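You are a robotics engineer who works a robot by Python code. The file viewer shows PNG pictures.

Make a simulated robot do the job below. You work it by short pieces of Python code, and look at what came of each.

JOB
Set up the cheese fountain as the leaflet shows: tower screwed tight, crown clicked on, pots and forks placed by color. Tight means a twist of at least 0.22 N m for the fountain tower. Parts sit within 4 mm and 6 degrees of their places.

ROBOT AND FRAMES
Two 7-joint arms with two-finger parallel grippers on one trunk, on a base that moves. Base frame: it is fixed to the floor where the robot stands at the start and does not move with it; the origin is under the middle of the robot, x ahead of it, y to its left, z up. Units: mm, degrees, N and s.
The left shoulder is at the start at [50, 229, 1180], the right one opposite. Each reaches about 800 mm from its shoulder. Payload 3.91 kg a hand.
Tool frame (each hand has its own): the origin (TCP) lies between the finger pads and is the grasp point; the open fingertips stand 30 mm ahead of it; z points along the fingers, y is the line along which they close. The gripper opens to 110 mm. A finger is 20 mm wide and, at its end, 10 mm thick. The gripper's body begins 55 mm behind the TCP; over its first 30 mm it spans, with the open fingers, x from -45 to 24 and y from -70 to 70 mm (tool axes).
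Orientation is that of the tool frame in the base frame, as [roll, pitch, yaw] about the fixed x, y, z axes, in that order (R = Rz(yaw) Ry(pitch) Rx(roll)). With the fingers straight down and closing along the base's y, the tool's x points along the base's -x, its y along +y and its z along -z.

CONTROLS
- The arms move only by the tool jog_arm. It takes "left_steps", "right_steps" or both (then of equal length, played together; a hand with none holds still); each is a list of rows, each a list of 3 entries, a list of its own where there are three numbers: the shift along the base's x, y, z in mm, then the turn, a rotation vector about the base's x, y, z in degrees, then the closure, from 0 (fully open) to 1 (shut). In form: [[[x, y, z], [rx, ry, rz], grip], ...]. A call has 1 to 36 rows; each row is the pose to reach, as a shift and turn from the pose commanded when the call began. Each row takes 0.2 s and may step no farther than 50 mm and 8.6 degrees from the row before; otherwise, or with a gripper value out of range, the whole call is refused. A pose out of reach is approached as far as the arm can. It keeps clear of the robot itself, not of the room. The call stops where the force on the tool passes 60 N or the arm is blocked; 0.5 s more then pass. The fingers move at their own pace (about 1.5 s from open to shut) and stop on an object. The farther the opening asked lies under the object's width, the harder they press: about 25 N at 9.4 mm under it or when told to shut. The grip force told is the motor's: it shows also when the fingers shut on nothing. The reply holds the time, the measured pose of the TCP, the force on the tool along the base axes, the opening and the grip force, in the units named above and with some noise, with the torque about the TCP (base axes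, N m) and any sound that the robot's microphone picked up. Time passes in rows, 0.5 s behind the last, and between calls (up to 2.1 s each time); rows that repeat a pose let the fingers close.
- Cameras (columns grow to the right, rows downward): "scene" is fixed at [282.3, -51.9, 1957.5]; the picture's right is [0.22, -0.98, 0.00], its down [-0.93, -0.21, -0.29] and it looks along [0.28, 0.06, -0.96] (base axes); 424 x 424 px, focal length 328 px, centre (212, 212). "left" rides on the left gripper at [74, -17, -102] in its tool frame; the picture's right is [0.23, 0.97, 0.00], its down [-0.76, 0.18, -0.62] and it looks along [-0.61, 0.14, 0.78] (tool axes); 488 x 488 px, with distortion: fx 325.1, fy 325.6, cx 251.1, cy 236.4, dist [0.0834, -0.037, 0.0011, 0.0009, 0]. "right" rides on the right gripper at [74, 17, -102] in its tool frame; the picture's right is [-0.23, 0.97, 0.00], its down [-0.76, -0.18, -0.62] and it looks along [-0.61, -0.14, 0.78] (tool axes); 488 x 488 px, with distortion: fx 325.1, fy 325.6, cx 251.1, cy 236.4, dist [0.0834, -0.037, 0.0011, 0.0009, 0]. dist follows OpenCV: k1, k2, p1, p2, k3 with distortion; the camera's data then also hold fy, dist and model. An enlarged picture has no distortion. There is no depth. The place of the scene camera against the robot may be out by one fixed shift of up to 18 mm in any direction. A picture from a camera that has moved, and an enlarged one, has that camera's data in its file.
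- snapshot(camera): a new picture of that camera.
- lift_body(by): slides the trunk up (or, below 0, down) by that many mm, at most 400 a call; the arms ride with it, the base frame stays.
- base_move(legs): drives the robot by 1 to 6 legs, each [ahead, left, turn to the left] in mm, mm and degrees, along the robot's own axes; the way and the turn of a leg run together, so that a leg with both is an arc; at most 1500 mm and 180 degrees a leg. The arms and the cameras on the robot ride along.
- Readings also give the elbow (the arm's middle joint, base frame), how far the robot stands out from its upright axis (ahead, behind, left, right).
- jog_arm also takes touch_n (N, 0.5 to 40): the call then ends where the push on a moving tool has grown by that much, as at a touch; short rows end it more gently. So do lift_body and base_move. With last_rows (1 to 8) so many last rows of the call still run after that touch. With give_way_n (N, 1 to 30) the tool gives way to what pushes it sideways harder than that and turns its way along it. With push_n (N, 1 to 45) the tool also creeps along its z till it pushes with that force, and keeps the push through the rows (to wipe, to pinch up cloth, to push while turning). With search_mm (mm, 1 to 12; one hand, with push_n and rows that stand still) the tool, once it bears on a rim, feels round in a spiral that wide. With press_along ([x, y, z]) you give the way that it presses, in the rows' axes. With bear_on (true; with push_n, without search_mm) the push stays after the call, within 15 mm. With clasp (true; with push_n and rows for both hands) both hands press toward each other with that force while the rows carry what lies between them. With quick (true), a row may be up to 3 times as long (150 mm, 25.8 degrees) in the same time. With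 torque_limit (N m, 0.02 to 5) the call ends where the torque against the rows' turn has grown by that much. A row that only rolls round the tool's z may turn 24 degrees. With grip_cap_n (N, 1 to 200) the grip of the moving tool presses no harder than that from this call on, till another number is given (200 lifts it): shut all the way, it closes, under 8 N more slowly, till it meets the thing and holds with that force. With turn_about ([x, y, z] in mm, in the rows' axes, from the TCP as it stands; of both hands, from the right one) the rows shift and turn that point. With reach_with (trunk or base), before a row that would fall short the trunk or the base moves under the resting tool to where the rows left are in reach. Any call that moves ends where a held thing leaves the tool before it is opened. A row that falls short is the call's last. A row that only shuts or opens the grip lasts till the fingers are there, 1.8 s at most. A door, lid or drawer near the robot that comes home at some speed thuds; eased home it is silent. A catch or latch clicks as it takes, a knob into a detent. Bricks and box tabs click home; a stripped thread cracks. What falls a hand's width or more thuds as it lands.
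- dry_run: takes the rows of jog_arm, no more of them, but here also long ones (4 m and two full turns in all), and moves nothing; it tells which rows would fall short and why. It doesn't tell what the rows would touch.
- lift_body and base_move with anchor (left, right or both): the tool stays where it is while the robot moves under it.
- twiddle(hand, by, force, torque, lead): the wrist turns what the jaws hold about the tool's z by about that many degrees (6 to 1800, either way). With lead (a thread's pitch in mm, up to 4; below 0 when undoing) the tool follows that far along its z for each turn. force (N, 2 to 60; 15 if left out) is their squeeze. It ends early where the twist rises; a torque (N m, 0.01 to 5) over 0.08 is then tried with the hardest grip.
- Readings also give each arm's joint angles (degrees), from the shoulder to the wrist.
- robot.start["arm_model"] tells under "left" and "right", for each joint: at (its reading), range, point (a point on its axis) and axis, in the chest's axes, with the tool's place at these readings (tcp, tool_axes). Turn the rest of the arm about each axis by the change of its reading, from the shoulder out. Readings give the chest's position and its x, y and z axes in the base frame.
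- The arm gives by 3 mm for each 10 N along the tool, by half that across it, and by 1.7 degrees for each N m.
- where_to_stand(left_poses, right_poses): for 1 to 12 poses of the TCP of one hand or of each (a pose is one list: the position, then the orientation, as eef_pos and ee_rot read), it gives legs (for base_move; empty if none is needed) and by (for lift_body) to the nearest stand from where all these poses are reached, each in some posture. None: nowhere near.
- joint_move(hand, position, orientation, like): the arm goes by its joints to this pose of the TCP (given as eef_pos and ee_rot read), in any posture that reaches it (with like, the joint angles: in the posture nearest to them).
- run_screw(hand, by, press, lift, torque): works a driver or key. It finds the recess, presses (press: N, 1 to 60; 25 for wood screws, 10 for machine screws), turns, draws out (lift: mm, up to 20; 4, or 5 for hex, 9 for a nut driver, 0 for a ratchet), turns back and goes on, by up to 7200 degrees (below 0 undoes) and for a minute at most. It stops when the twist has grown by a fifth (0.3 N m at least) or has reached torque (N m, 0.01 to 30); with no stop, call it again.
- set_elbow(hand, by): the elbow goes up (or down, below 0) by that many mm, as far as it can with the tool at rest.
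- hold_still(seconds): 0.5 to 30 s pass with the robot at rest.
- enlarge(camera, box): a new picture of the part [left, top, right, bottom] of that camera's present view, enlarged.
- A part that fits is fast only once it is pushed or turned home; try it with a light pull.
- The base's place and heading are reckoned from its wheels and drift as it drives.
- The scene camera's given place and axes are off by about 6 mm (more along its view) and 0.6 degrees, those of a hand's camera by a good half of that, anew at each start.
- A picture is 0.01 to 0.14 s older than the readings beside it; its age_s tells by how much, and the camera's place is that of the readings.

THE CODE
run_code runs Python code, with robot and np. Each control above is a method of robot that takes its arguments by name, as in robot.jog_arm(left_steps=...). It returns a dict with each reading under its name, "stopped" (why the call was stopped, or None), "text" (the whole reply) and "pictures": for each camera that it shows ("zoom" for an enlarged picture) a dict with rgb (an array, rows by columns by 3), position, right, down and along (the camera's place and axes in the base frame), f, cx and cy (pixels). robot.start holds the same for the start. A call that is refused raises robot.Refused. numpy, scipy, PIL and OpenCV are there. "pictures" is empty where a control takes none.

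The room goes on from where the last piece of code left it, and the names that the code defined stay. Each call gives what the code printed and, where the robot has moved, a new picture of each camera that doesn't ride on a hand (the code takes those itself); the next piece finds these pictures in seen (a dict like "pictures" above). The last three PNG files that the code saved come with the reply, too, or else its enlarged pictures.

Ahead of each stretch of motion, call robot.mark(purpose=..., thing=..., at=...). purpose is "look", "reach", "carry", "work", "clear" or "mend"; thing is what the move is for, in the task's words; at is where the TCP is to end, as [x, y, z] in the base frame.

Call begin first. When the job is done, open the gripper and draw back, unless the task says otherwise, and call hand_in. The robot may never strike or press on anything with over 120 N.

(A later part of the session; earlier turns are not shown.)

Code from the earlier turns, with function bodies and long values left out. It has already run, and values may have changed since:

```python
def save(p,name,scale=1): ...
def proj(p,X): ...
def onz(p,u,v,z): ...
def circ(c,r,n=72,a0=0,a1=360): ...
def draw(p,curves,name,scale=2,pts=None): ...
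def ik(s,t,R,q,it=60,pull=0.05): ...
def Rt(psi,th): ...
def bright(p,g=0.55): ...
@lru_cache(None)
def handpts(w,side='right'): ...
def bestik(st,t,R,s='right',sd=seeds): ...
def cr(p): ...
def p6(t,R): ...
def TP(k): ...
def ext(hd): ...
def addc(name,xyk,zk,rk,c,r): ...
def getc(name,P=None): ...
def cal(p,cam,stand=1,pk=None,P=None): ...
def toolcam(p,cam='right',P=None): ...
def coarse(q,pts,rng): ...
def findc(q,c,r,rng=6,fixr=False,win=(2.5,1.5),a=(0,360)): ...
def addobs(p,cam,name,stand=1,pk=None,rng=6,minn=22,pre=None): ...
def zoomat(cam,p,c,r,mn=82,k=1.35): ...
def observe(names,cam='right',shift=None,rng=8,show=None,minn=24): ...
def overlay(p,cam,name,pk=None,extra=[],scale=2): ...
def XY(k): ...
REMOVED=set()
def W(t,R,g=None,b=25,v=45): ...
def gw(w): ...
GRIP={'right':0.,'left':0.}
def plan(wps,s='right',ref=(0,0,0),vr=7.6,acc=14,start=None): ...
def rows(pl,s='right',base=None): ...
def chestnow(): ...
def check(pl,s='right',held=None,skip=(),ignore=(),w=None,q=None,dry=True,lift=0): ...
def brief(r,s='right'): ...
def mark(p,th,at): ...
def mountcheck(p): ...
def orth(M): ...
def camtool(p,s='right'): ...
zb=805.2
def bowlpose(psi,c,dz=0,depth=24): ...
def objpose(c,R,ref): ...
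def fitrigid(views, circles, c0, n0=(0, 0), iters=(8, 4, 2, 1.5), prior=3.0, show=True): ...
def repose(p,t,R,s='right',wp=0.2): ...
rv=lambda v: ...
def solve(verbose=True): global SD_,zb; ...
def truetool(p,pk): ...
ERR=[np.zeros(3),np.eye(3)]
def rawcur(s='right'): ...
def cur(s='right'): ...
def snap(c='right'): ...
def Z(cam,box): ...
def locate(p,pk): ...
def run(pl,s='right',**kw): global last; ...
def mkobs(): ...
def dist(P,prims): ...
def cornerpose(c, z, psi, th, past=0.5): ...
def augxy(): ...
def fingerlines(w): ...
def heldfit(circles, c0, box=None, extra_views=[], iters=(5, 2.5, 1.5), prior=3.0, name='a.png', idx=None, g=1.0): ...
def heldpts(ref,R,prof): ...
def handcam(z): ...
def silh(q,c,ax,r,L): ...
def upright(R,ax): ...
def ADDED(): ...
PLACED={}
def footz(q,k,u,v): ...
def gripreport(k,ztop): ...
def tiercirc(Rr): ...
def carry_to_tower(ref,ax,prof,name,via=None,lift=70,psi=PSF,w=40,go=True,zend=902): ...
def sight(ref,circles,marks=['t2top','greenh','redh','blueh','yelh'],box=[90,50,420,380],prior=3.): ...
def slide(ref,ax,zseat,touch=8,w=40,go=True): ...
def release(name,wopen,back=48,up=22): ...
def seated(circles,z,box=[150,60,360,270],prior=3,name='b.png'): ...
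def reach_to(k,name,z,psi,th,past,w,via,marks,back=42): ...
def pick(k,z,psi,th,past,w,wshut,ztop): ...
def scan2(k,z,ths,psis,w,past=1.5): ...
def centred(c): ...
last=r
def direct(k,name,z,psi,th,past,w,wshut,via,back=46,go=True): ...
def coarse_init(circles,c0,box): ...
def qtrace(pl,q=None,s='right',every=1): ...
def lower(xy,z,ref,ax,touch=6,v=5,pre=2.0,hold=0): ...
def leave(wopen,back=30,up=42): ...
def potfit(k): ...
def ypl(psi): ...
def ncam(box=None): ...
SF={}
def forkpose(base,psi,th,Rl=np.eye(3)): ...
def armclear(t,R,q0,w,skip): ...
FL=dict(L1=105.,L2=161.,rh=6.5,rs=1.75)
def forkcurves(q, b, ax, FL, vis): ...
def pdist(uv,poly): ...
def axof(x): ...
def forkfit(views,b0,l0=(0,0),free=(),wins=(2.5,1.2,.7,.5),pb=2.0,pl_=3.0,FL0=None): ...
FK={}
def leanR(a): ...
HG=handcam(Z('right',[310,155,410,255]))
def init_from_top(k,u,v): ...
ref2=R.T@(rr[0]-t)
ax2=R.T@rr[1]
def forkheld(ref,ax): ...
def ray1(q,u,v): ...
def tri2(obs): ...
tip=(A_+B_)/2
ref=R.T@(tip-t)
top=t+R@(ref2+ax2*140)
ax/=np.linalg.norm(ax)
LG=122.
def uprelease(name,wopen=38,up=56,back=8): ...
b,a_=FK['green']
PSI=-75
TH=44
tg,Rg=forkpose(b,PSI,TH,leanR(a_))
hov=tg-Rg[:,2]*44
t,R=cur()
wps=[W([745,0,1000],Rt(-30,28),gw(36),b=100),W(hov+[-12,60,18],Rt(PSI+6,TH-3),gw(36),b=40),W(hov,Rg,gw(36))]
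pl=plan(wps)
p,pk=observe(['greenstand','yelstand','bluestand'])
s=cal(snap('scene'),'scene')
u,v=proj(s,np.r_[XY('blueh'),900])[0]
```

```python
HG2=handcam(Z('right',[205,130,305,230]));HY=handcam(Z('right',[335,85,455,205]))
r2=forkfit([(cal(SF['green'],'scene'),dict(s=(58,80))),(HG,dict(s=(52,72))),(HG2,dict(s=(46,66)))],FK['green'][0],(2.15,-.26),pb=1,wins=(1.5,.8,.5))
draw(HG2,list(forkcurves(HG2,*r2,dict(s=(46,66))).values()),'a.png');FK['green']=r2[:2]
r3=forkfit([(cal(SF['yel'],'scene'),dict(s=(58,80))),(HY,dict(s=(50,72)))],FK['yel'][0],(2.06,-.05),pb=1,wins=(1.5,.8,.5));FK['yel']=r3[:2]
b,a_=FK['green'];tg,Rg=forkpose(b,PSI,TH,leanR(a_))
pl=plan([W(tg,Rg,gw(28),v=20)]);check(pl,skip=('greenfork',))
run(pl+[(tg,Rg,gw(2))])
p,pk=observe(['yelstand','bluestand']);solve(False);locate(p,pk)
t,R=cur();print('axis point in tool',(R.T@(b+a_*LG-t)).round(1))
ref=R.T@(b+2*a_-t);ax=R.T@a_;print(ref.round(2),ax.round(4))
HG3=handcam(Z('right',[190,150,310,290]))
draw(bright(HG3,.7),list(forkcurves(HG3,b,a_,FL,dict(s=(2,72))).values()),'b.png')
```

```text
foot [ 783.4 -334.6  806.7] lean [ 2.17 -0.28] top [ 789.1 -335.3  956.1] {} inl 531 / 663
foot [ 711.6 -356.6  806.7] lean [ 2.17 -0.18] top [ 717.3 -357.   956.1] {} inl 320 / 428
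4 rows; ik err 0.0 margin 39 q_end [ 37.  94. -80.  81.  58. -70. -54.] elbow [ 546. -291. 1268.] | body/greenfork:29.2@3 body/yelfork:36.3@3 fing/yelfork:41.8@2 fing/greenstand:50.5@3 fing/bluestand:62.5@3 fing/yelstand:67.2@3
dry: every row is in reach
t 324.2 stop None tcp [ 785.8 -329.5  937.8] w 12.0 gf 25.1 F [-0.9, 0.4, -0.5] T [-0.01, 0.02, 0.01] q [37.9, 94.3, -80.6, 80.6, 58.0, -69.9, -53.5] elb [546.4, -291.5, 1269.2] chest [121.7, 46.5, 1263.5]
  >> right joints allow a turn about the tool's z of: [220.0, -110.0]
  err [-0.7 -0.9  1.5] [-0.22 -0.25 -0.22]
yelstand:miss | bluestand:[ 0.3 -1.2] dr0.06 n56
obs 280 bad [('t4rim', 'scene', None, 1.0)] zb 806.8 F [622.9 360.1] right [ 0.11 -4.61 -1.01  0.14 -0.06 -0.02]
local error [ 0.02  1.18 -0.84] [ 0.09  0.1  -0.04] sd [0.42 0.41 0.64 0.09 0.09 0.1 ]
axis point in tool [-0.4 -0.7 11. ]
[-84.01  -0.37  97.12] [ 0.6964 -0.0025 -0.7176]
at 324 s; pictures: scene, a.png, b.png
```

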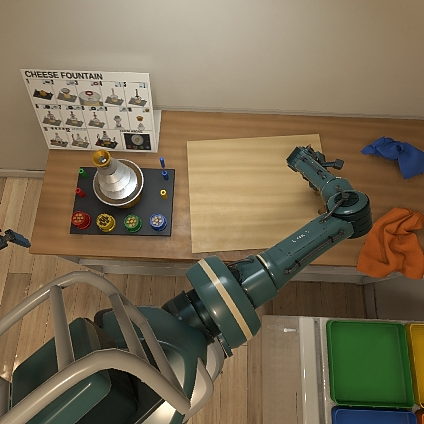

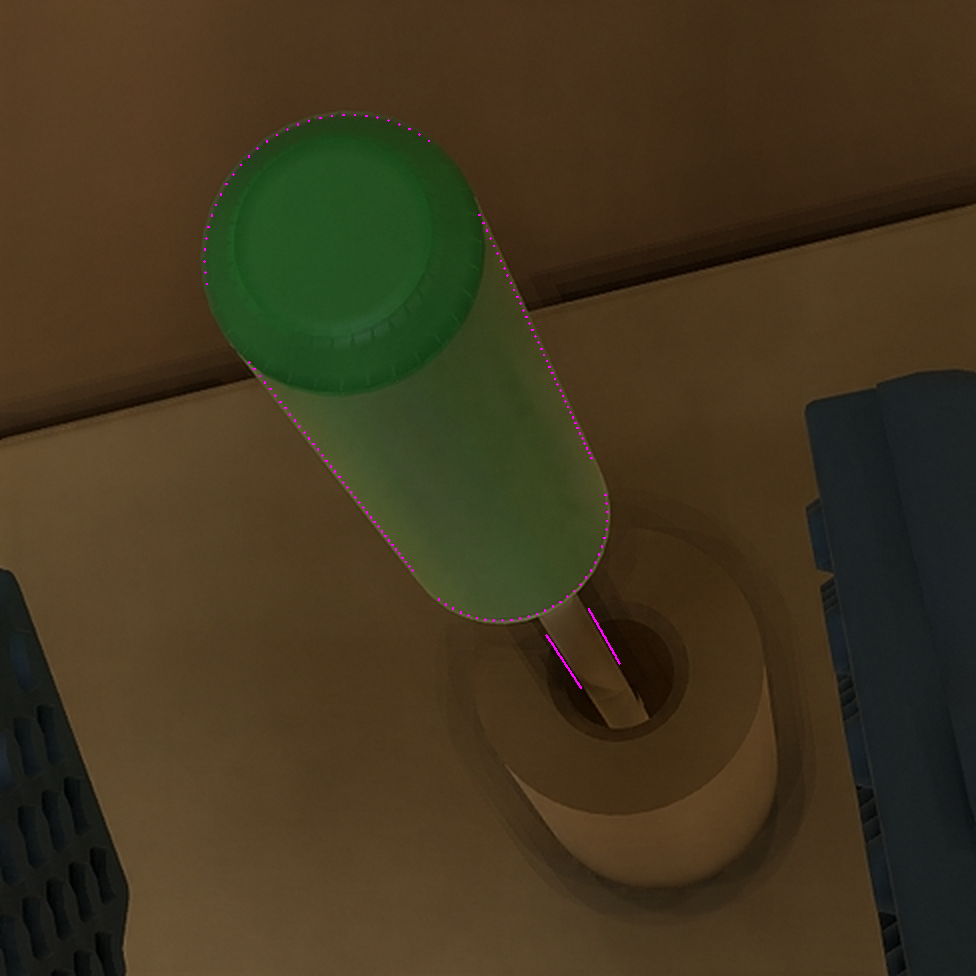

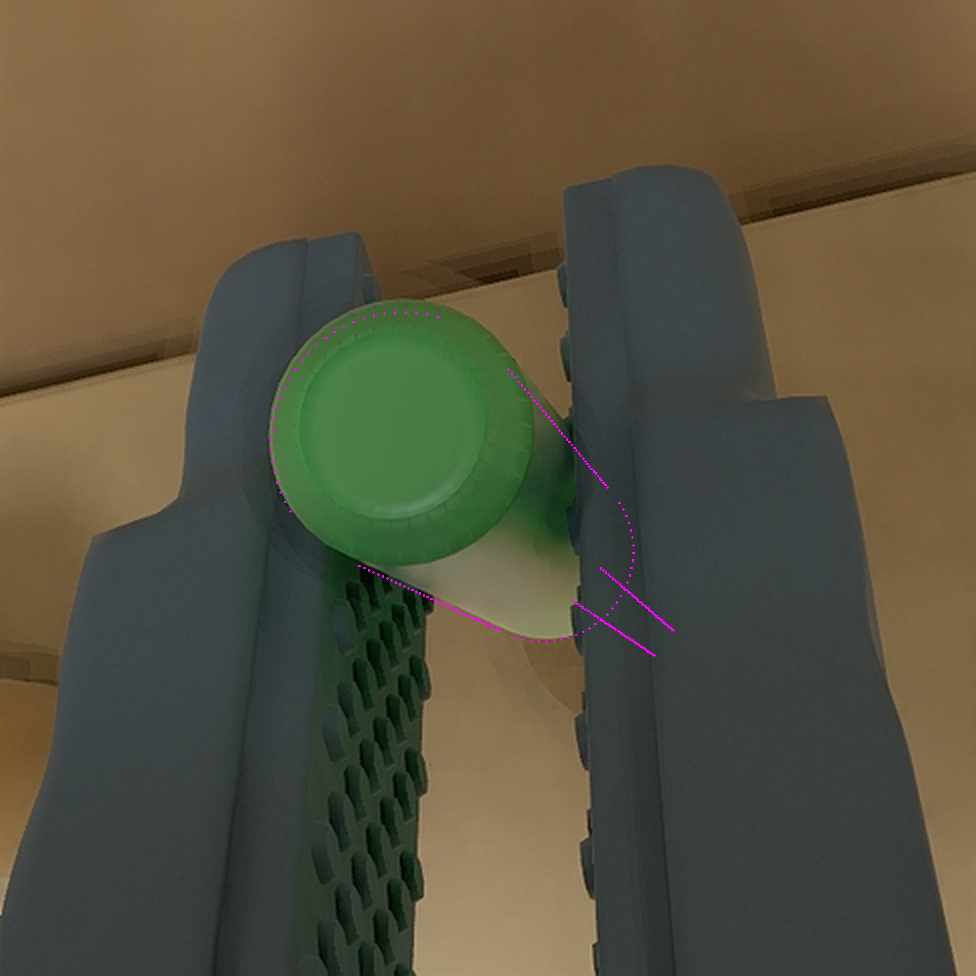

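```python
REMOVED.add('greenfork')
REF_G=(HG3,t.copy(),R.copy())
rr=forkfit([(HG3,dict(h=(100,112),no=('h1','h0','bot')))],b,(2.17,-.28),pb=.5,wins=(1.0,.6,.4))
ref_b=R.T@(rr[0]+2*rr[1]-t);ax_b=R.T@rr[1];print(ref_b.round(2),ax_b.round(4))
held=forkheld(ref,ax);c0=t+R@ref
def U(psi): return upright(Rt(psi,TH),ax)
def O_(c,psi,**k): return W(objpose(c,U(psi),ref),U(psi),**k)
c=np.r_[XY('greenh'),868.5]
pl=plan([O_(c0+[0.3,0,82],PSI,b=20,v=24),O_([715,-70,890],-38,b=100),O_([570,180,888],0,b=80),O_([490,350,888],20,b=70),O_([545,490,890],25,b=60),O_(c+[-8,-2,20],25,b=18),O_(c,25,v=20)],ref=ref)
qtrace(pl,every=2);check(pl,held=held,w=12,skip=('greenstand','greenh'));print([ (t_+R_@ref-c0).round(1).tolist() for t_,R_,g in pl[:6]])
```

```text
foot [ 783.4 -334.6  806.7] lean [ 2.24 -0.52] top [ 789.3 -336.   956.1] {} inl 34 / 35
[-84.01  -0.36  97.12] [ 0.6995 -0.0027 -0.7147]
0 [ 785. -328.  946.] [ 38.  96. -80.  82.  58. -71. -54.] 0.0 44
2 [ 783. -328.  990.] [ 39. 101. -77.  88.  58. -74. -55.] 0.0 41
4 [ 770. -286. 1019.] [ 40. 105. -73. 100.  55. -79. -54.] 0.0 36
6 [ 746. -201. 1019.] [ 40. 102. -69. 113.  49. -86. -51.] 0.0 29
8 [ 721. -116. 1018.] [ 40.  94. -64. 122.  43. -94. -51.] 0.0 21
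10 [ 687.  -35. 1018.] [  41.   82.  -63.  129.   36. -104.  -54.] 0.0 11
12 [ 644.   42. 1017.] [  45.   69.  -65.  133.   30. -113.  -58.] 0.0 2
14 [ 599.  118. 1017.] [  55.   55.  -77.  132.   28. -115.  -59.] 15.8 0
16 [ 556.  195. 1016.] [  66.   41.  -89.  127.   31. -115.  -57.] 8.4 0
18 [ 517.  275. 1016.] [  71.   27.  -93.  118.   32. -113.  -61.] 0.0 2
20 [ 497.  360. 1017.] [  75.   16.  -94.  103.   34. -104.  -68.] 0.0 11
22 [ 522.  444. 1018.] [ 78.   7. -94.  82.  35. -91. -78.] 0.0 24
24 [ 586.  500. 1017.] [ 78.   1. -93.  59.  37. -77. -91.] 0.0 24
26 [ 636.  514. 1005.] [ 77.  -2. -92.  44.  38. -67. -99.] 0.0 21
27 [639. 515. 997.] [  77.   -3.  -92.   41.   37.  -66. -100.] 0.0 20
28 rows; ik err 15.8 margin 0 q_end [  77.   -3.  -92.   41.   37.  -66. -100.] elbow [ 505.  164. 1191.] | held/greenpot2:26.0@18 held/bluepot2:26.3@16 held/yelpot2:26.3@20 held/redh:29.1@24 held/bowl:30.2@20 held/redpot2:38.8@22
dry: every row is in reach
[[0.0, -0.0, 8.7], [0.1, -0.0, 29.7], [0.2, -0.0, 53.3], [-1.2, 5.6, 77.7], [-10.6, 42.1, 81.9], [-21.8, 85.0, 81.8]]
at 324 s; pictures: scene
```

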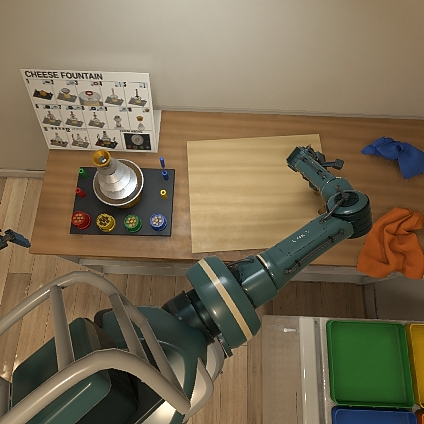

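```python
def margin(pl,q=None,s='right'):
    c,Rc=chestnow();q=np.array(last[s+'_joint angles'] if q is None else q,float);mg=99;em=0
    for t,R,g in pl:
        q,err,m=ik(s,Rc.T@(t-c),Rc.T@R,q,it=11,pull=0.01);mg=min(mg,m);em=max(em,err)
    return round(mg,1),round(em,1)
def gpl(p1,p2,p3,x2,zc):
    return plan([O_(c0+[0.3,0,80],PSI,b=20,v=24),O_([735,-60,886],p1,b=100),O_([x2,170,zc],p2,b=80),O_([497,330,zc],p3,b=60),O_([535,480,886],27,b=60),O_(c+[-8,-2,18],25,b=18),O_(c,25,v=20)],ref=ref)
for p1,p2,p3 in ((-30,15,35),(-20,25,40),(-10,35,45),(0,45,50)):
    print(p1,p2,p3,[margin(gpl(p1,p2,p3,x2,882)) for x2 in (590,620)])
```

```text
-30 15 35 [(np.float64(8.9), np.float64(0.0)), (np.float64(11.7), np.float64(0.0))]
-20 25 40 [(np.float64(6.2), np.float64(0.0)), (np.float64(9.3), np.float64(0.0))]
-10 35 45 [(np.float64(4.6), np.float64(0.0)), (np.float64(8.0), np.float64(0.0))]
0 45 50 [(np.float64(4.4), np.float64(0.0)), (np.float64(7.8), np.float64(0.0))]
at 324 s; pictures: none, as the robot has not moved
```

```python
pl=gpl(-30,15,33,605,883);qtrace(pl,every=3);check(pl,held=held,w=12,skip=('greenstand','greenh'))
O=mkobs()
for k in ('bluefork2','tower2','yelh'): print(k,min(round(float(dist(np.r_[held,handpts(12)[0],handpts(12)[1]]@R_.T+t_,O[k])),1) for t_,R_,g in pl))
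print([ (t_+R_@ref-c0).round(1).tolist() for t_,R_,g in pl[:6]])
```

```text
0 [ 785. -328.  946.] [ 38.  96. -80.  82.  58. -71. -54.] 0.0 44
3 [ 780. -320. 1014.] [ 40. 104. -74.  92.  58. -77. -56.] 0.0 38
6 [ 755. -195. 1016.] [ 40. 101. -69. 113.  47. -83. -53.] 0.0 31
9 [ 723.  -67. 1014.] [ 40.  90. -64. 125.  36. -92. -59.] 0.0 19
12 [ 666.   49. 1013.] [  42.   74.  -65.  132.   26. -100.  -69.] 0.0 12
15 [ 600.  162. 1011.] [  48.   55.  -71.  133.   19. -103.  -81.] 0.0 11
18 [ 527.  272. 1011.] [  54.   34.  -77.  124.   16. -105.  -87.] 0.0 10
21 [ 509.  398. 1013.] [ 62.  15. -79.  98.  19. -98. -91.] 0.0 17
24 [ 585.  496. 1014.] [  69.    2.  -76.   61.   22.  -81. -100.] 0.0 25
27 [639. 515. 997.] [  71.   -3.  -76.   41.   24.  -69. -105.] 0.0 20
28 rows; ik err 0.0 margin 10 q_end [  71.   -3.  -76.   41.   24.  -69. -105.] elbow [ 498.  160. 1167.] | held/greenpot2:21.0@18 held/yelpot2:21.7@20 held/bowl:26.1@21 held/redh:26.1@24 held/bluepot2:26.8@17 held/redpot2:36.3@22
dry: every row is in reach
bluefork2 89.1
tower2 40.9
yelh 45.6
[[0.0, -0.0, 8.7], [0.1, -0.0, 29.7], [0.2, -0.0, 53.2], [-1.1, 7.9, 77.2], [-8.0, 46.5, 79.5], [-15.7, 90.2, 79.1]]
at 324 s; pictures: scene
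```

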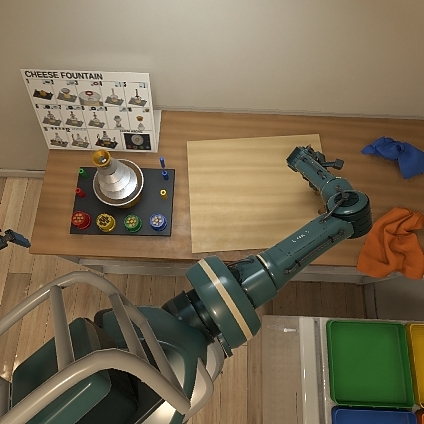

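```python
mark('carry','green fork',objpose(np.r_[XY('greenh'),814],U(25),ref));run(pl)
ERR[0]=np.array([.3,0,0]);ERR[1]=np.eye(3)
p,pk=observe(['redh','b2rim']);solve(False)
try: locate(p,pk)
except Exception as e: print('no locate',e)
t,R=cur();print('tip',(t+R@ref).round(1),'holder',XY('greenh').round(1))
save(p,'a.png',2)
H=handcam(Z('right',[190,150,310,290]));tip=t+R@ref;a_=R@ax
draw(bright(H,.8),[circ(np.r_[XY('greenh'),862],9,40),circ(np.r_[XY('greenh'),812],9,40)]+list(forkcurves(H,tip-2*a_,a_,FL,{}).values()),'b.png')
s=cal(snap('scene'),'scene');u,v=proj(s,t+R@ref+[0,0,15])[0];S=cal(Z('scene',[u-14,v-14,u+14,v+14]),'scene');draw(S,[circ(np.r_[XY('greenh'),862],9,40),circ(t+R@ref,.3,6)],'c.png')
```

```text
t 330.2 stop None tcp [638.7 514.6 998. ] w 12.0 gf 24.7 F [-0.7, 0.1, -0.1] T [-0.01, -0.01, 0.0] q [70.9, -3.4, -75.8, 41.2, 24.0, -68.9, -105.8] elb [497.0, 160.0, 1164.8] chest [120.5, 47.0, 1262.3]
  >> right joints allow a turn about the tool's z of: [300.0, -70.0]
  err [-0.5  1.2  0.5] [ 0.01  0.1  -0.17]
redh:miss | b2rim:out
obs 280 bad [('t4rim', 'scene', None, 1.0)] zb 806.8 F [622.9 360.1] right [ 0.11 -4.61 -1.01  0.14 -0.06 -0.02]
no locate 'pk60'
tip [645.2 518.1 869.7] holder [645.6 518.3]
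at 330 s; pictures: scene, a.png, b.png, c.png
```

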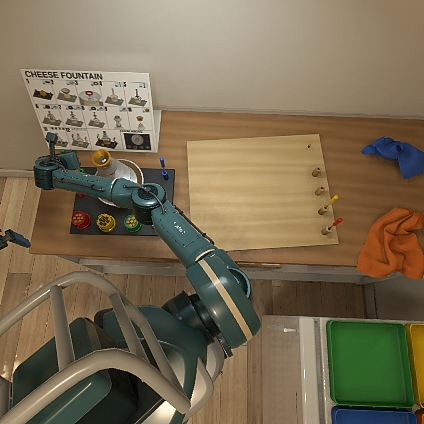

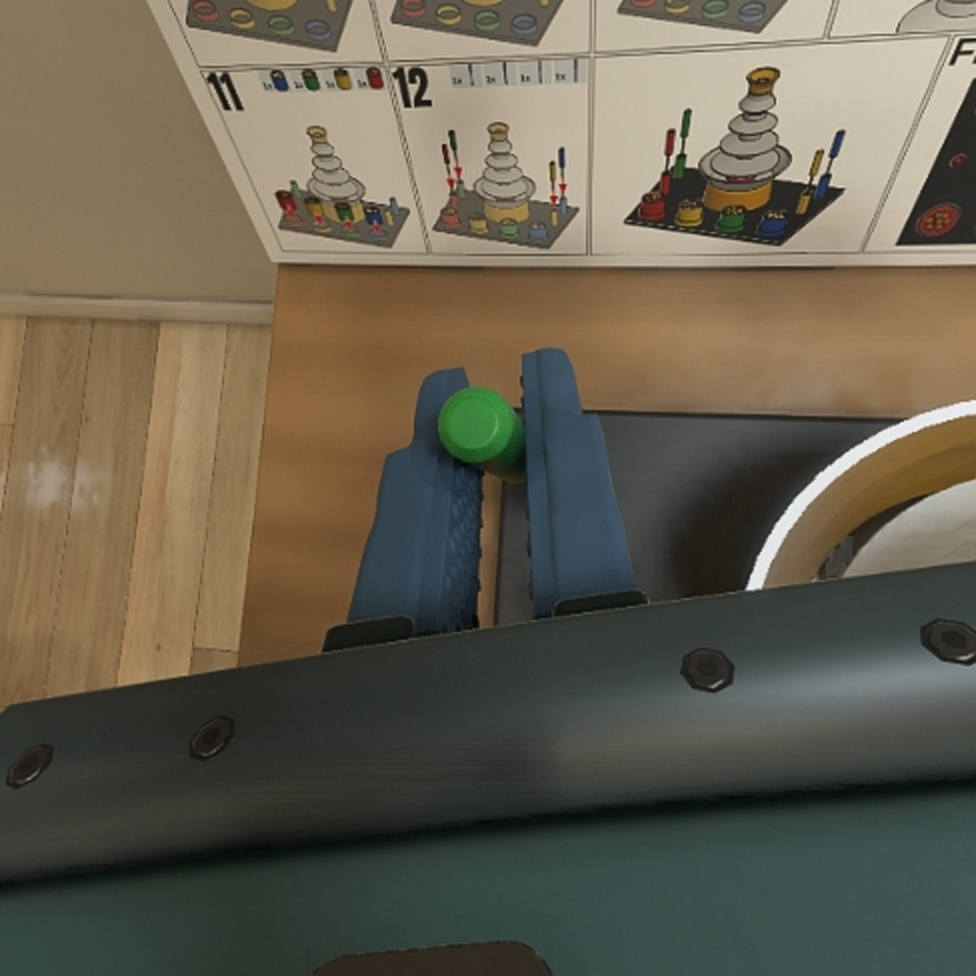

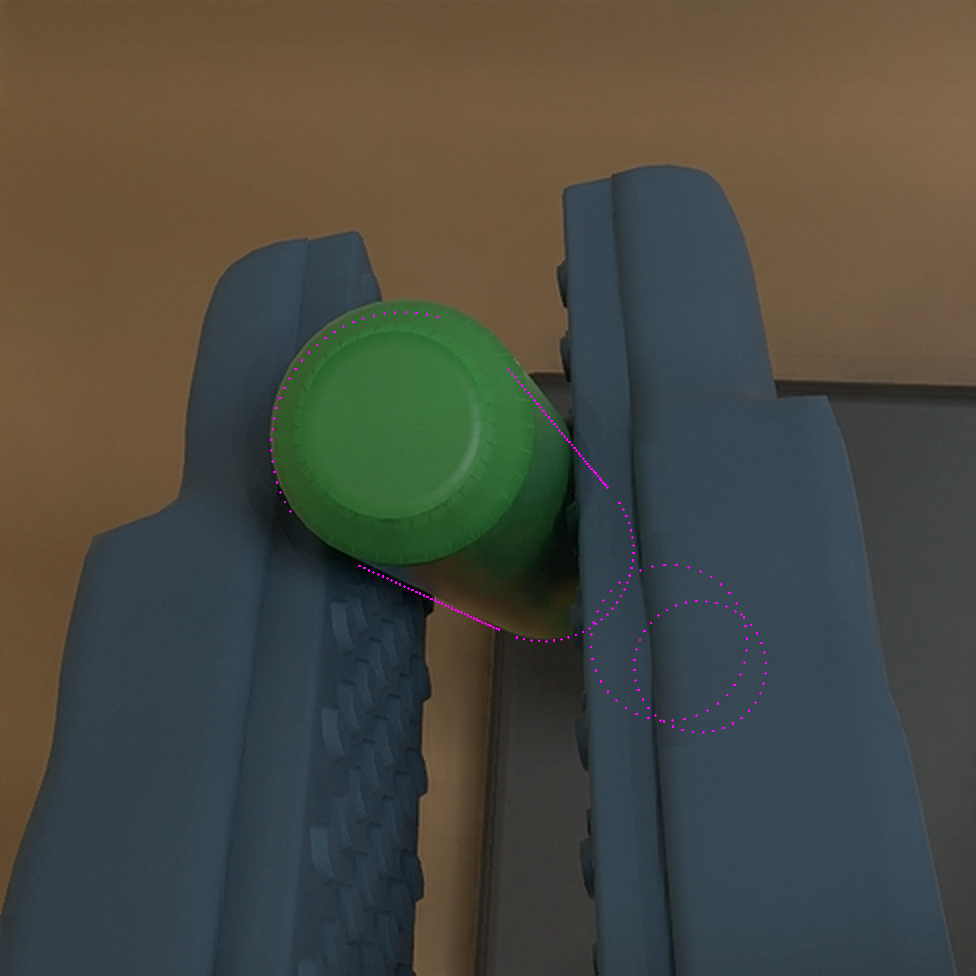

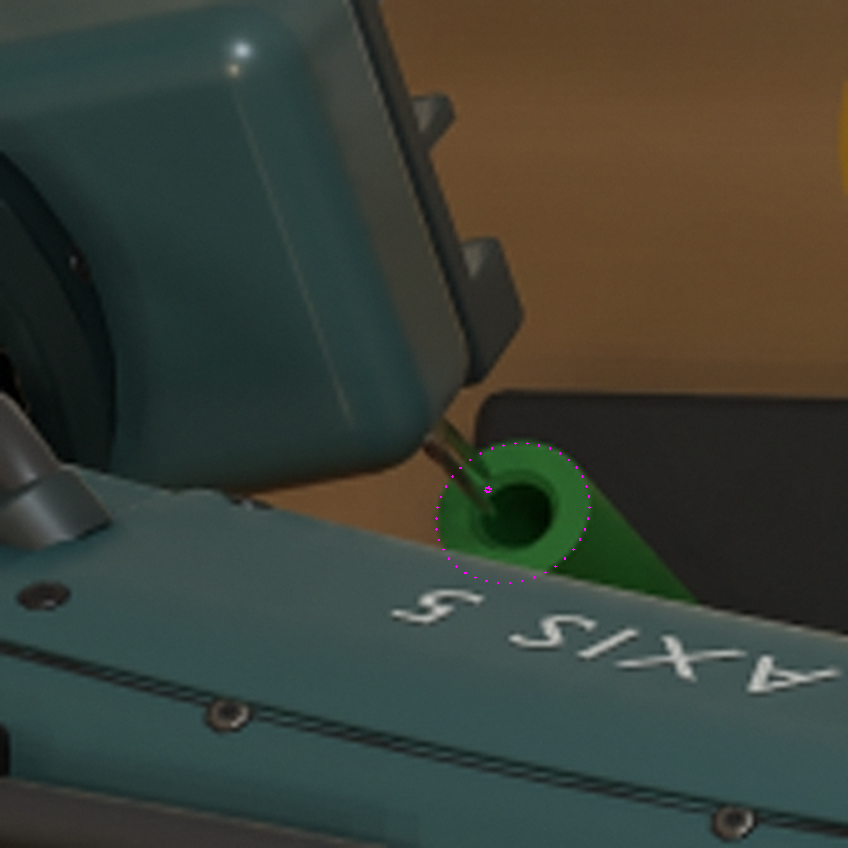

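```python
zt=(t+R@ref)[2];m=(np.array(onz(S,490/2,477/2,zt))+np.array(onz(S,493/2,515/2,zt)))/2;print('seen tip',m.round(1))
ERR[0]=ERR[0]+0.7*(m-(t+R@ref))
lower(XY('greenh'),812.3,ref,ax,touch=4,pre=3)
p=snap();save(p,'a.png',2)
S=cal(Z('scene',[u-14,v-14,u+14,v+14]),'scene');save(S,'b.png',2)
```

```text
seen tip [644.5 517.5 869.7]
t 333.4 stop stopped in row 12 (right hand): the force on the tool changed by as much as was asked; the commanded pose now lies on the row's line, as far along as the tool got tcp [640.9 514.7 940.5] w 12.0 gf 25.3 F [0.0, 0.7, 1.1] T [0.06, -0.04, 0.02] q [67.1, -8.4, -77.3, 29.1, 21.0, -59.6, -104.3] elb [469.0, 169.5, 1149.3] chest [120.4, 46.9, 1262.3]
  >> right joints allow a turn about the tool's z of: [290.0, -70.0] / stopped in row 12 (right hand): the force on the tool changed by as much as was asked; the commanded pose now lies on the row's line, as far along as the tool got
  err [ 1.5 -0.4 -0.1] [ 0.09 -0.27  0.1 ]
bottom [647.7 518.2 812.2] tilt 0.28
at 333 s; pictures: scene, a.png, b.png
```

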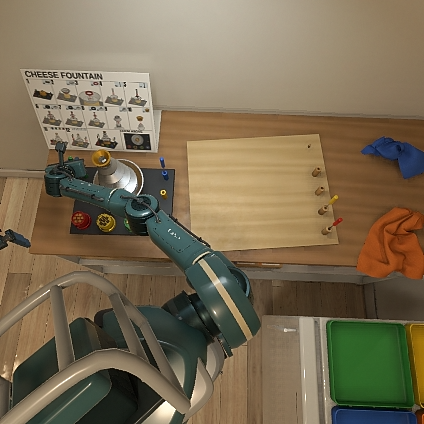

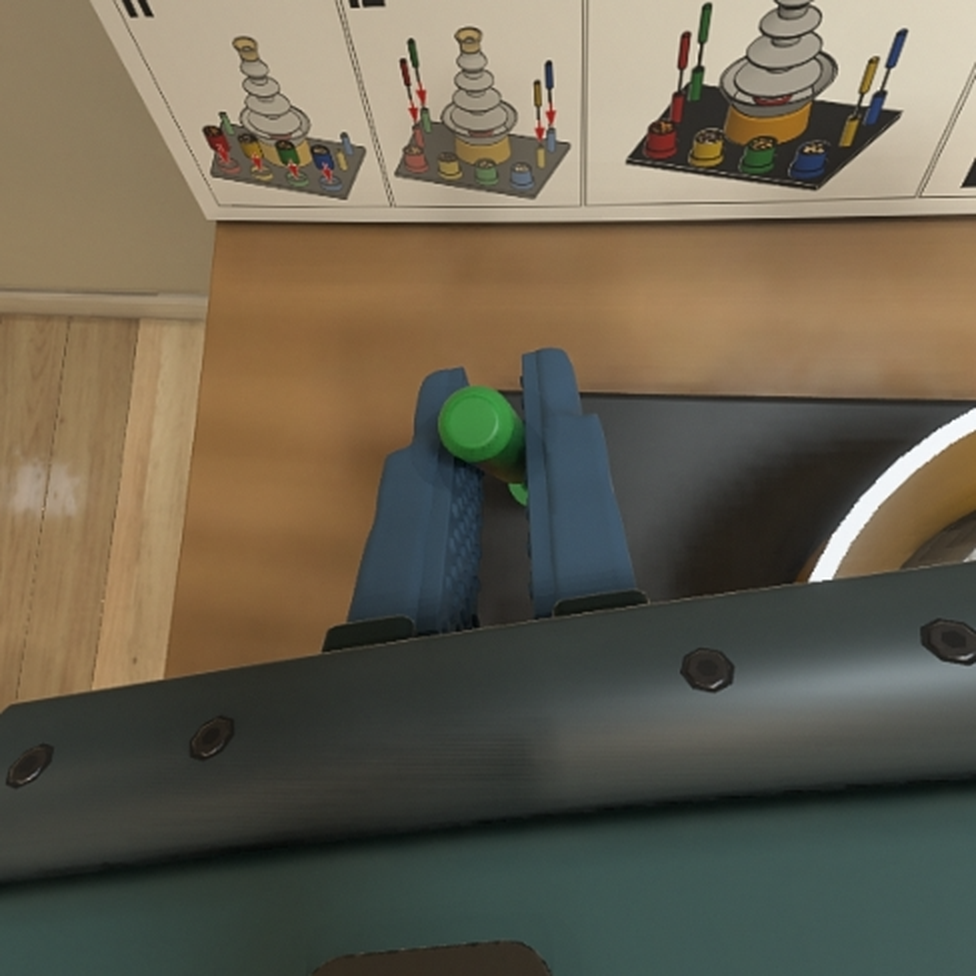

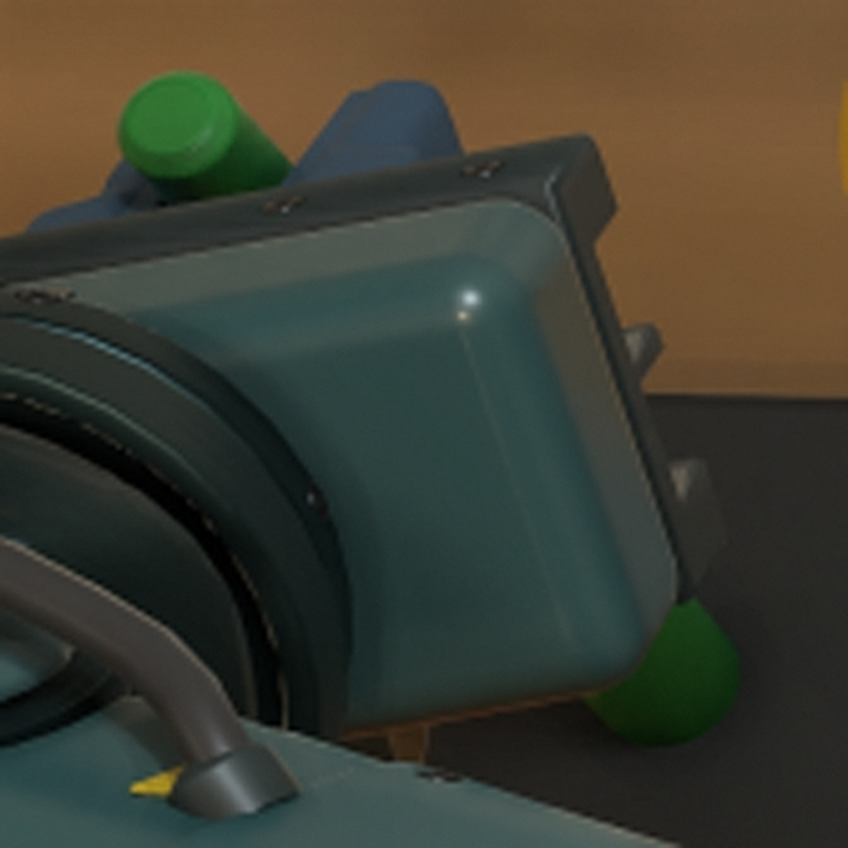

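```python
PLACED['greenfork2']=[(XY('greenh'),3,5,862,907),(XY('greenh'),10,12,907,961.5)]
GT=np.array([0,-.35,8.]);LG=126.;PSI=-55;TH=15
b,a_=FK['yel'];tg,Rg=forkpose(b,PSI,TH,leanR(a_))
t,R=cur();d=R[:,2]*[1,1,0];d/=np.linalg.norm(d);e=t-d*46+[0,0,24]
wps=[W([515,440,968],Rt(27,42),gw(38),b=60),W([492,320,962],Rt(28,38),gw(38),b=60),W([600,150,965],Rt(10,32),gw(36),b=80),W([695,-110,1000],Rt(-30,21),gw(34),b=100),W(tg+a_*66+[0,12,0],Rg,gw(34),b=28),W(tg+a_*30,Rg,gw(32),b=10,v=30),W(tg,Rg,gw(28),v=20)]
g0=GRIP['right'];GRIP['right']=gw(38);plA=plan([W(e,R,gw(38))]+wps);GRIP['right']=g0
qtrace(plA,every=3);check(plA,skip=('yelfork','greenfork2'))
O=mkobs()
for k in ('greenfork2','bluefork2','tower2','yelfork'): print(k,[round(float(dist(np.r_[handpts(int(round(55*(1-g)))*2)]@R_.T+t_,O[k]))) for t_,R_,g in plA])
```

```text
0 [634. 511. 944.] [  67.   -6.  -78.   36.   21.  -63. -103.] 0.0 17
3 [550. 463. 966.] [ 63.   5. -80.  71.  19. -84. -93.] 0.0 28
6 [500. 346. 964.] [ 57.  21. -81. 105.  20. -99. -85.] 0.0 16
9 [551. 227. 964.] [  53.   42.  -78.  122.   26. -100.  -79.] 0.0 15
12 [613. 111. 971.] [ 49.  66. -73. 130.  35. -92. -74.] 0.0 14
15 [659. -11. 987.] [ 46.  90. -69. 131.  49. -79. -70.] 0.0 13
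18 [ 694. -137.  999.] [ 44. 109. -73. 122.  65. -64. -75.] 0.0 22
21 [ 710. -268. 1004.] [ 44. 120. -81. 107.  84. -52. -90.] 0.0 27
24 [ 716. -355.  969.] [  46.  117.  -93.   90.   96.  -46. -103.] 0.0 30
26 [ 715. -355.  940.] [  46.  113.  -97.   88.   95.  -42. -101.] 0.0 34
27 rows; ik err 0.0 margin 13 q_end [  46.  113.  -97.   88.   95.  -42. -101.] elbow [ 478. -334. 1333.] | body/redfork:24.1@26 body/yelfork:26.1@26 body/tower2:28.1@1 fing/tower2:29.3@5 fing/bowl:37.8@5 arm/tower2:38.5@0
dry: every row is in reach
greenfork2 [6, 7, 30, 71, 112, 146, 179, 207, 230, 257, 283, 311, 344, 381, 415, 452, 491, 532, 575, 619, 664, 709, 756, 790, 794, 792, 791]
bluefork2 [217, 218, 221, 225, 223, 212, 190, 164, 136, 114, 103, 91, 99, 126, 156, 182, 212, 247, 287, 330, 374, 420, 465, 500, 502, 499, 497]
tower2 [28, 28, 32, 42, 34, 29, 37, 51, 49, 61, 88, 122, 154, 189, 224, 261, 301, 343, 386, 431, 477, 524, 567, 599, 602, 598, 596]
yelfork [773, 769, 761, 747, 726, 693, 655, 614, 574, 534, 495, 454, 413, 373, 333, 295, 258, 221, 178, 135, 92, 50, 14, -1, 2, 2, 1]
at 333 s; pictures: scene
```

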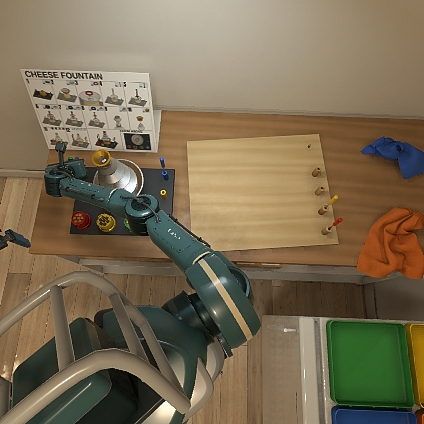

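```python
for k in ('yel','red'):
    b_,aa=FK[k];REMOVED.add(k+'fork');PLACED[k+'fk']=[((b_+aa*70)[:2],3,3,zb+50,zb+95),((b_+aa*110)[:2],7,7,zb+95,zb+122),((b_+aa*137)[:2],7,7,zb+122,zb+150)]
O=mkobs()
dense=plan([W(e,R,gw(38))]+[{**w_,'v':8} for w_ in wps[-4:]],start=(wps[-5]['t'],wps[-5]['R']))
for k in ('yelfk','redfk'): print(k,min(round(float(dist(np.r_[handpts(int(round(55*(1-g)))*2)]@R_.T+t_,O[k])),1) for t_,R_,g in dense[-40:]),[round(float(dist(np.r_[handpts(int(round(55*(1-g)))*2)]@R_.T+t_,O[k]))) for t_,R_,g in plA[-7:]])
```

```text
yelfk 6.1 [97, 57, 26, 11, 9, 7, 6]
redfk 35.1 [130, 94, 65, 45, 37, 36, 35]
at 333 s; pictures: none, as the robot has not moved
```

```python
release('green fork',38,back=46,up=24)
ERR[0]=np.array([.3,0,-.3]);ERR[1]=np.eye(3)
pl=plan(wps);check(pl,skip=('yelfk',))
mark('reach','yellow fork',tg);run(pl+[(tg,Rg,gw(2))])
p,pk=observe(['redstand','greenstand']);solve(False)
try: locate(p,pk)
except Exception as e_: print('no locate',e_)
t,R=cur();print('axis point in tool',(R.T@(b+a_*LG-t)).round(1))
H=handcam(Z('right',[205,135,305,275]))
rr=forkfit([(H,dict(s=(48,72),h=(100,112),no=('h0','h1','bot')))],b,(2.17,-.18),pb=.7,wins=(1.5,.8,.5))
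draw(bright(H,.7),list(forkcurves(H,*rr,dict(s=(48,72))).values()),'a.png')
ref=R.T@(rr[0]+2*rr[1]-t);ax=R.T@rr[1];print(ref.round(2),ax.round(4))
s=cal(snap('scene'),'scene');u,v=proj(s,np.r_[XY('greenh'),900])[0];save(Z('scene',[u-22,v-22,u+22,v+22]),'b.png',2)
```

```text
t 335.1 stop None tcp [598.5 495.7 965. ] w 37.9 gf 0.0 F [-0.6, -0.1, -0.3] T [-0.02, -0.03, 0.02] q [65.5, 0.0, -77.9, 53.7, 19.1, -74.6, -98.2] elb [503.5, 142.5, 1138.7] chest [120.5, 47.0, 1262.3]
  >> right joints allow a turn about the tool's z of: [260.0, -90.0]
  err [-0.7  0.5  0.5] [ 0. -0. -0.]
26 rows; ik err 0.0 margin 13 q_end [  45.  113.  -97.   88.   95.  -42. -101.] elbow [ 478. -333. 1334.] | fing/greenfork2:25.0@0 fing/tower2:29.4@4 body/tower2:32.1@0 body/redfk:35.1@25 fing/redfk:36.4@24 fing/bowl:37.7@4
dry: every row is in reach
t 341.4 stop None tcp [ 714.8 -357.3  939.9] w 11.8 gf 25.3 F [0.4, -0.3, -0.6] T [-0.01, -0.03, 0.01] q [43.1, 113.5, -95.8, 88.7, 96.8, -40.2, -101.7] elb [479.6, -333.3, 1337.6] chest [121.4, 46.2, 1262.1]
  >> right joints allow a turn about the tool's z of: [310.0, -70.0]
  err [-0.1 -1.8 -0.8] [ 0.19 -0.25  0.05]
redstand:[0.3 0.1] dr-0.05 n55 | greenstand:[-0.3 -0. ] dr-0.02 n70
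obs 282 bad [('t4rim', 'scene', None, 1.0)] zb 806.8 F [622.9 360.1] right [ 0.11 -4.61 -1.02  0.14 -0.06 -0.01]
local error [ 0.36 -0.15  0.3 ] [-0.05  0.09 -0.08] sd [0.4  0.39 0.28 0.09 0.09 0.05]
axis point in tool [-1.5 -1.5  7.4]
foot [ 710.7 -356.1  806.7] lean [ 2.03 -0.48] top [ 716.  -357.3  956.1] {} inl 100 / 111
[-34.42  -0.54 126.96] [ 0.2614  0.0013 -0.9652]
at 341 s; pictures: scene, a.png, b.png
```

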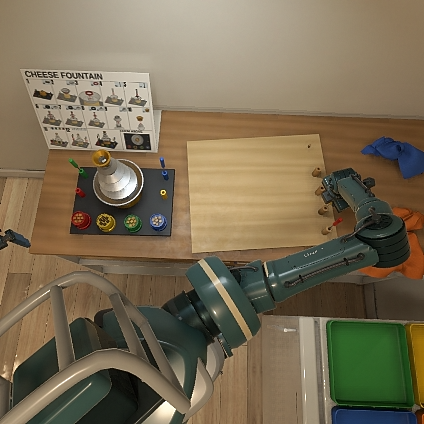

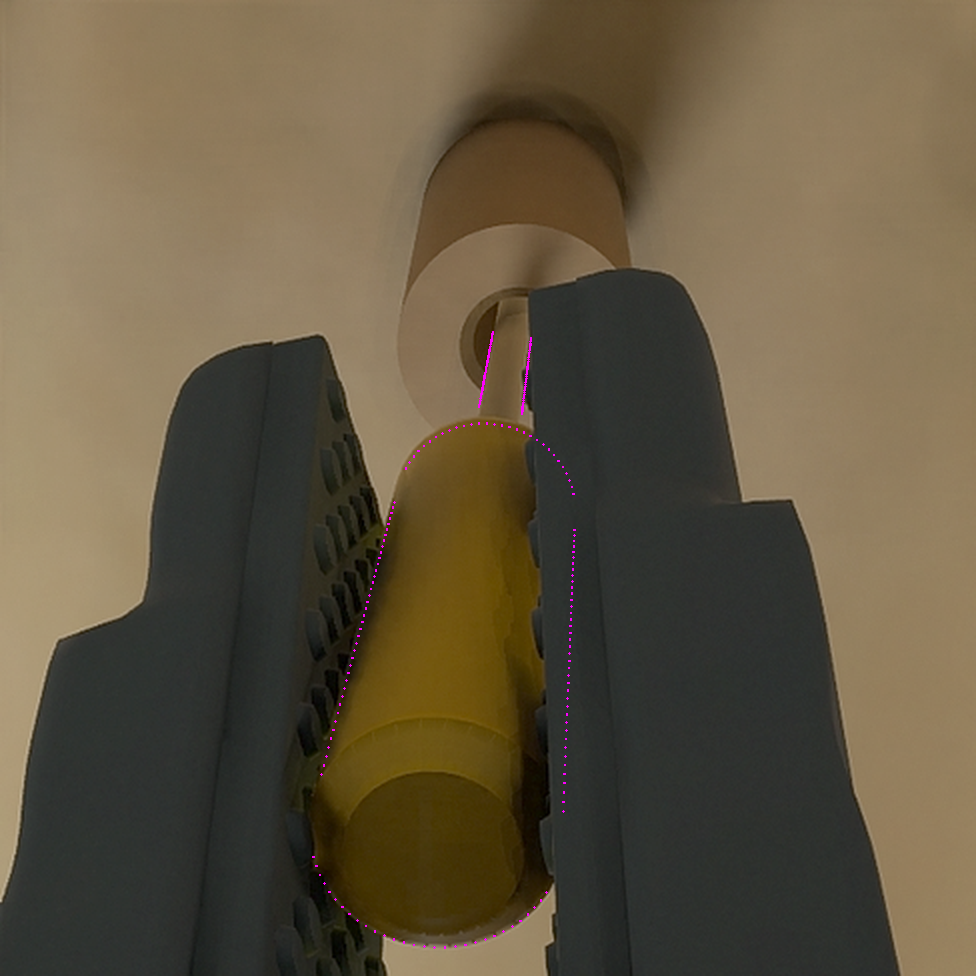

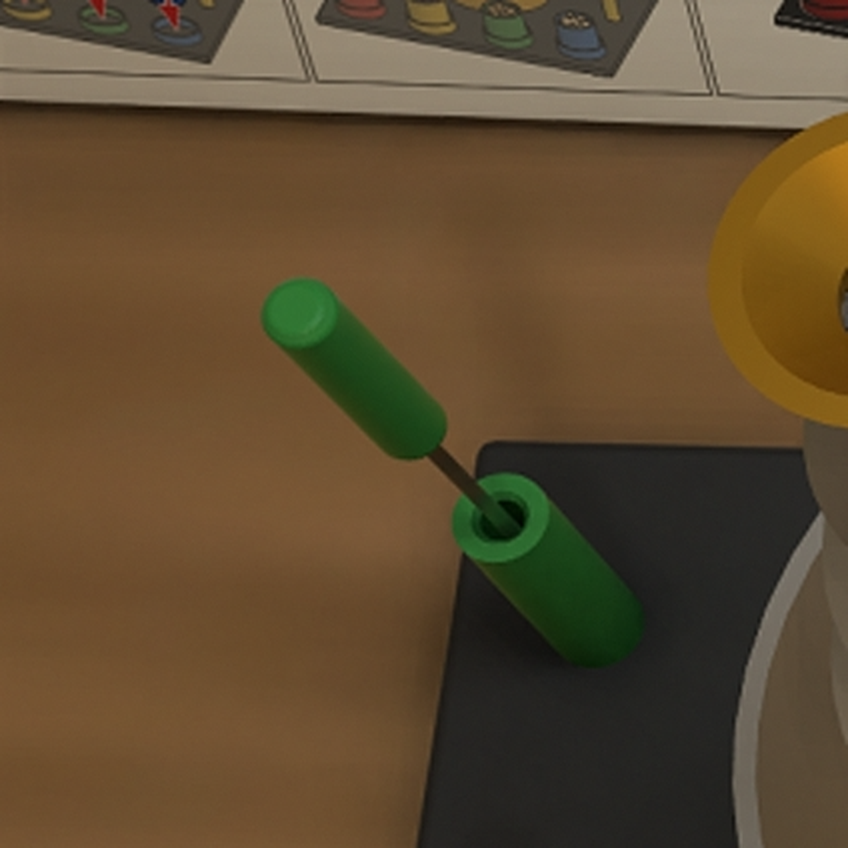

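```python
PLACED.pop('yelfk');held=forkheld(ref,ax);c0=t+R@ref
c=np.r_[XY('yelh'),869.5]
pl=plan([O_(c0+[0.3,0,80],PSI,b=20,v=24),O_([695,-60,888],-22,b=100),O_(c+[1,-12,18],8,b=18),O_(c,8,v=20)],ref=ref)
q=check(pl,held=held,w=12,skip=('yelstand','yelh'));print([ (t_+R_@ref-c0).round(1).tolist() for t_,R_,g in pl[:6]])
check(plan([O_(c-[0,0,56],8)],start=pl[-1][:2]),q=q,w=38,dry=False)
```

```text
19 rows; ik err 0.0 margin 14 q_end [ 55.  48. -60. 108.  54. -99. -92.] elbow [ 608.  -95. 1145.] | body/redfk:41.9@0 fing/redfk:43.5@1 fing/bluefork2:47.2@18 held/bluefork2:56.6@18 held/redfk:57.6@2 held/redstand:60.5@0
dry: every row is in reach
[[0.0, -0.0, 8.3], [0.1, -0.0, 28.6], [0.2, -0.0, 51.6], [-0.0, 5.6, 75.5], [-2.0, 41.9, 79.9], [-4.3, 85.0, 79.8]]
4 rows; ik err 0.0 margin 18 q_end [ 53.  48. -66. 104.  50. -90. -91.] elbow [ 604.  -98. 1135.] | fing/bowl:39.7@3 fing/bluefork2:47.1@0 body/tower2:50.4@3 fing/yelh:53.0@3 fing/tower2:60.0@3 body/bluefork2:69.0@3
at 341 s; pictures: scene
```

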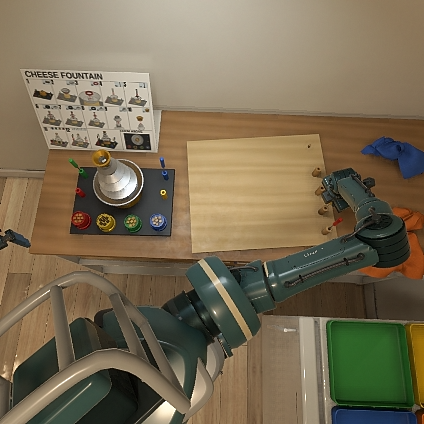

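```python
mark('carry','yellow fork',objpose(np.r_[XY('yelh'),814],U(8),ref));run(pl)
ERR[0]=np.array([.3,0,0]);ERR[1]=np.eye(3)
def hovercheck(hk):
    global H,S,t,R,p
    p,pk=observe([hk]);solve(False)
    try: locate(p,pk)
    except Exception as e_: print('no locate',e_)
    t,R=cur();tip=t+R@ref;print('tip',tip.round(1),'holder',XY(hk).round(1))
    H=handcam(Z('right',[225,130,295,200]));draw(H,[circ(np.r_[XY(hk),862],9,40),circ(tip,.3,6)],'b.png')
    s=cal(snap('scene'),'scene');u,v=proj(s,tip+[0,0,15])[0];S=cal(Z('scene',[u-14,v-14,u+14,v+14]),'scene');draw(S,[circ(np.r_[XY(hk),862],9,40),circ(tip,.3,6)],'c.png')
hovercheck('yelh')
```

```text
t 345.5 stop None tcp [ 634.1  209.9 1002.3] w 11.8 gf 24.7 F [-0.2, 0.9, -0.2] T [-0.03, 0.04, 0.03] q [54.0, 47.4, -58.1, 107.4, 53.3, -99.8, -93.2] elb [605.0, -92.2, 1141.3] chest [121.3, 46.2, 1263.7]
  >> right joints allow a turn about the tool's z of: [280.0, -80.0]
  err [-0.2  0.9  1.6] [-0.21  0.32 -0.03]
yelh:[-1.4  0.1] dr-0.03 n59
obs 283 bad [('t4rim', 'scene', None, 1.0)] zb 806.9 F [622.9 360.1] right [ 0.11 -4.6  -1.04  0.14 -0.06 -0.01]
local error [ 1.48 -0.02  0.05] [ 0.02 -0.05 -0.03] sd [0.41 0.44 0.7  0.09 0.09 0.1 ]
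tip [635.1 209.9 870.8] holder [634.5 209.2]
at 346 s; pictures: scene, b.png, c.png
```

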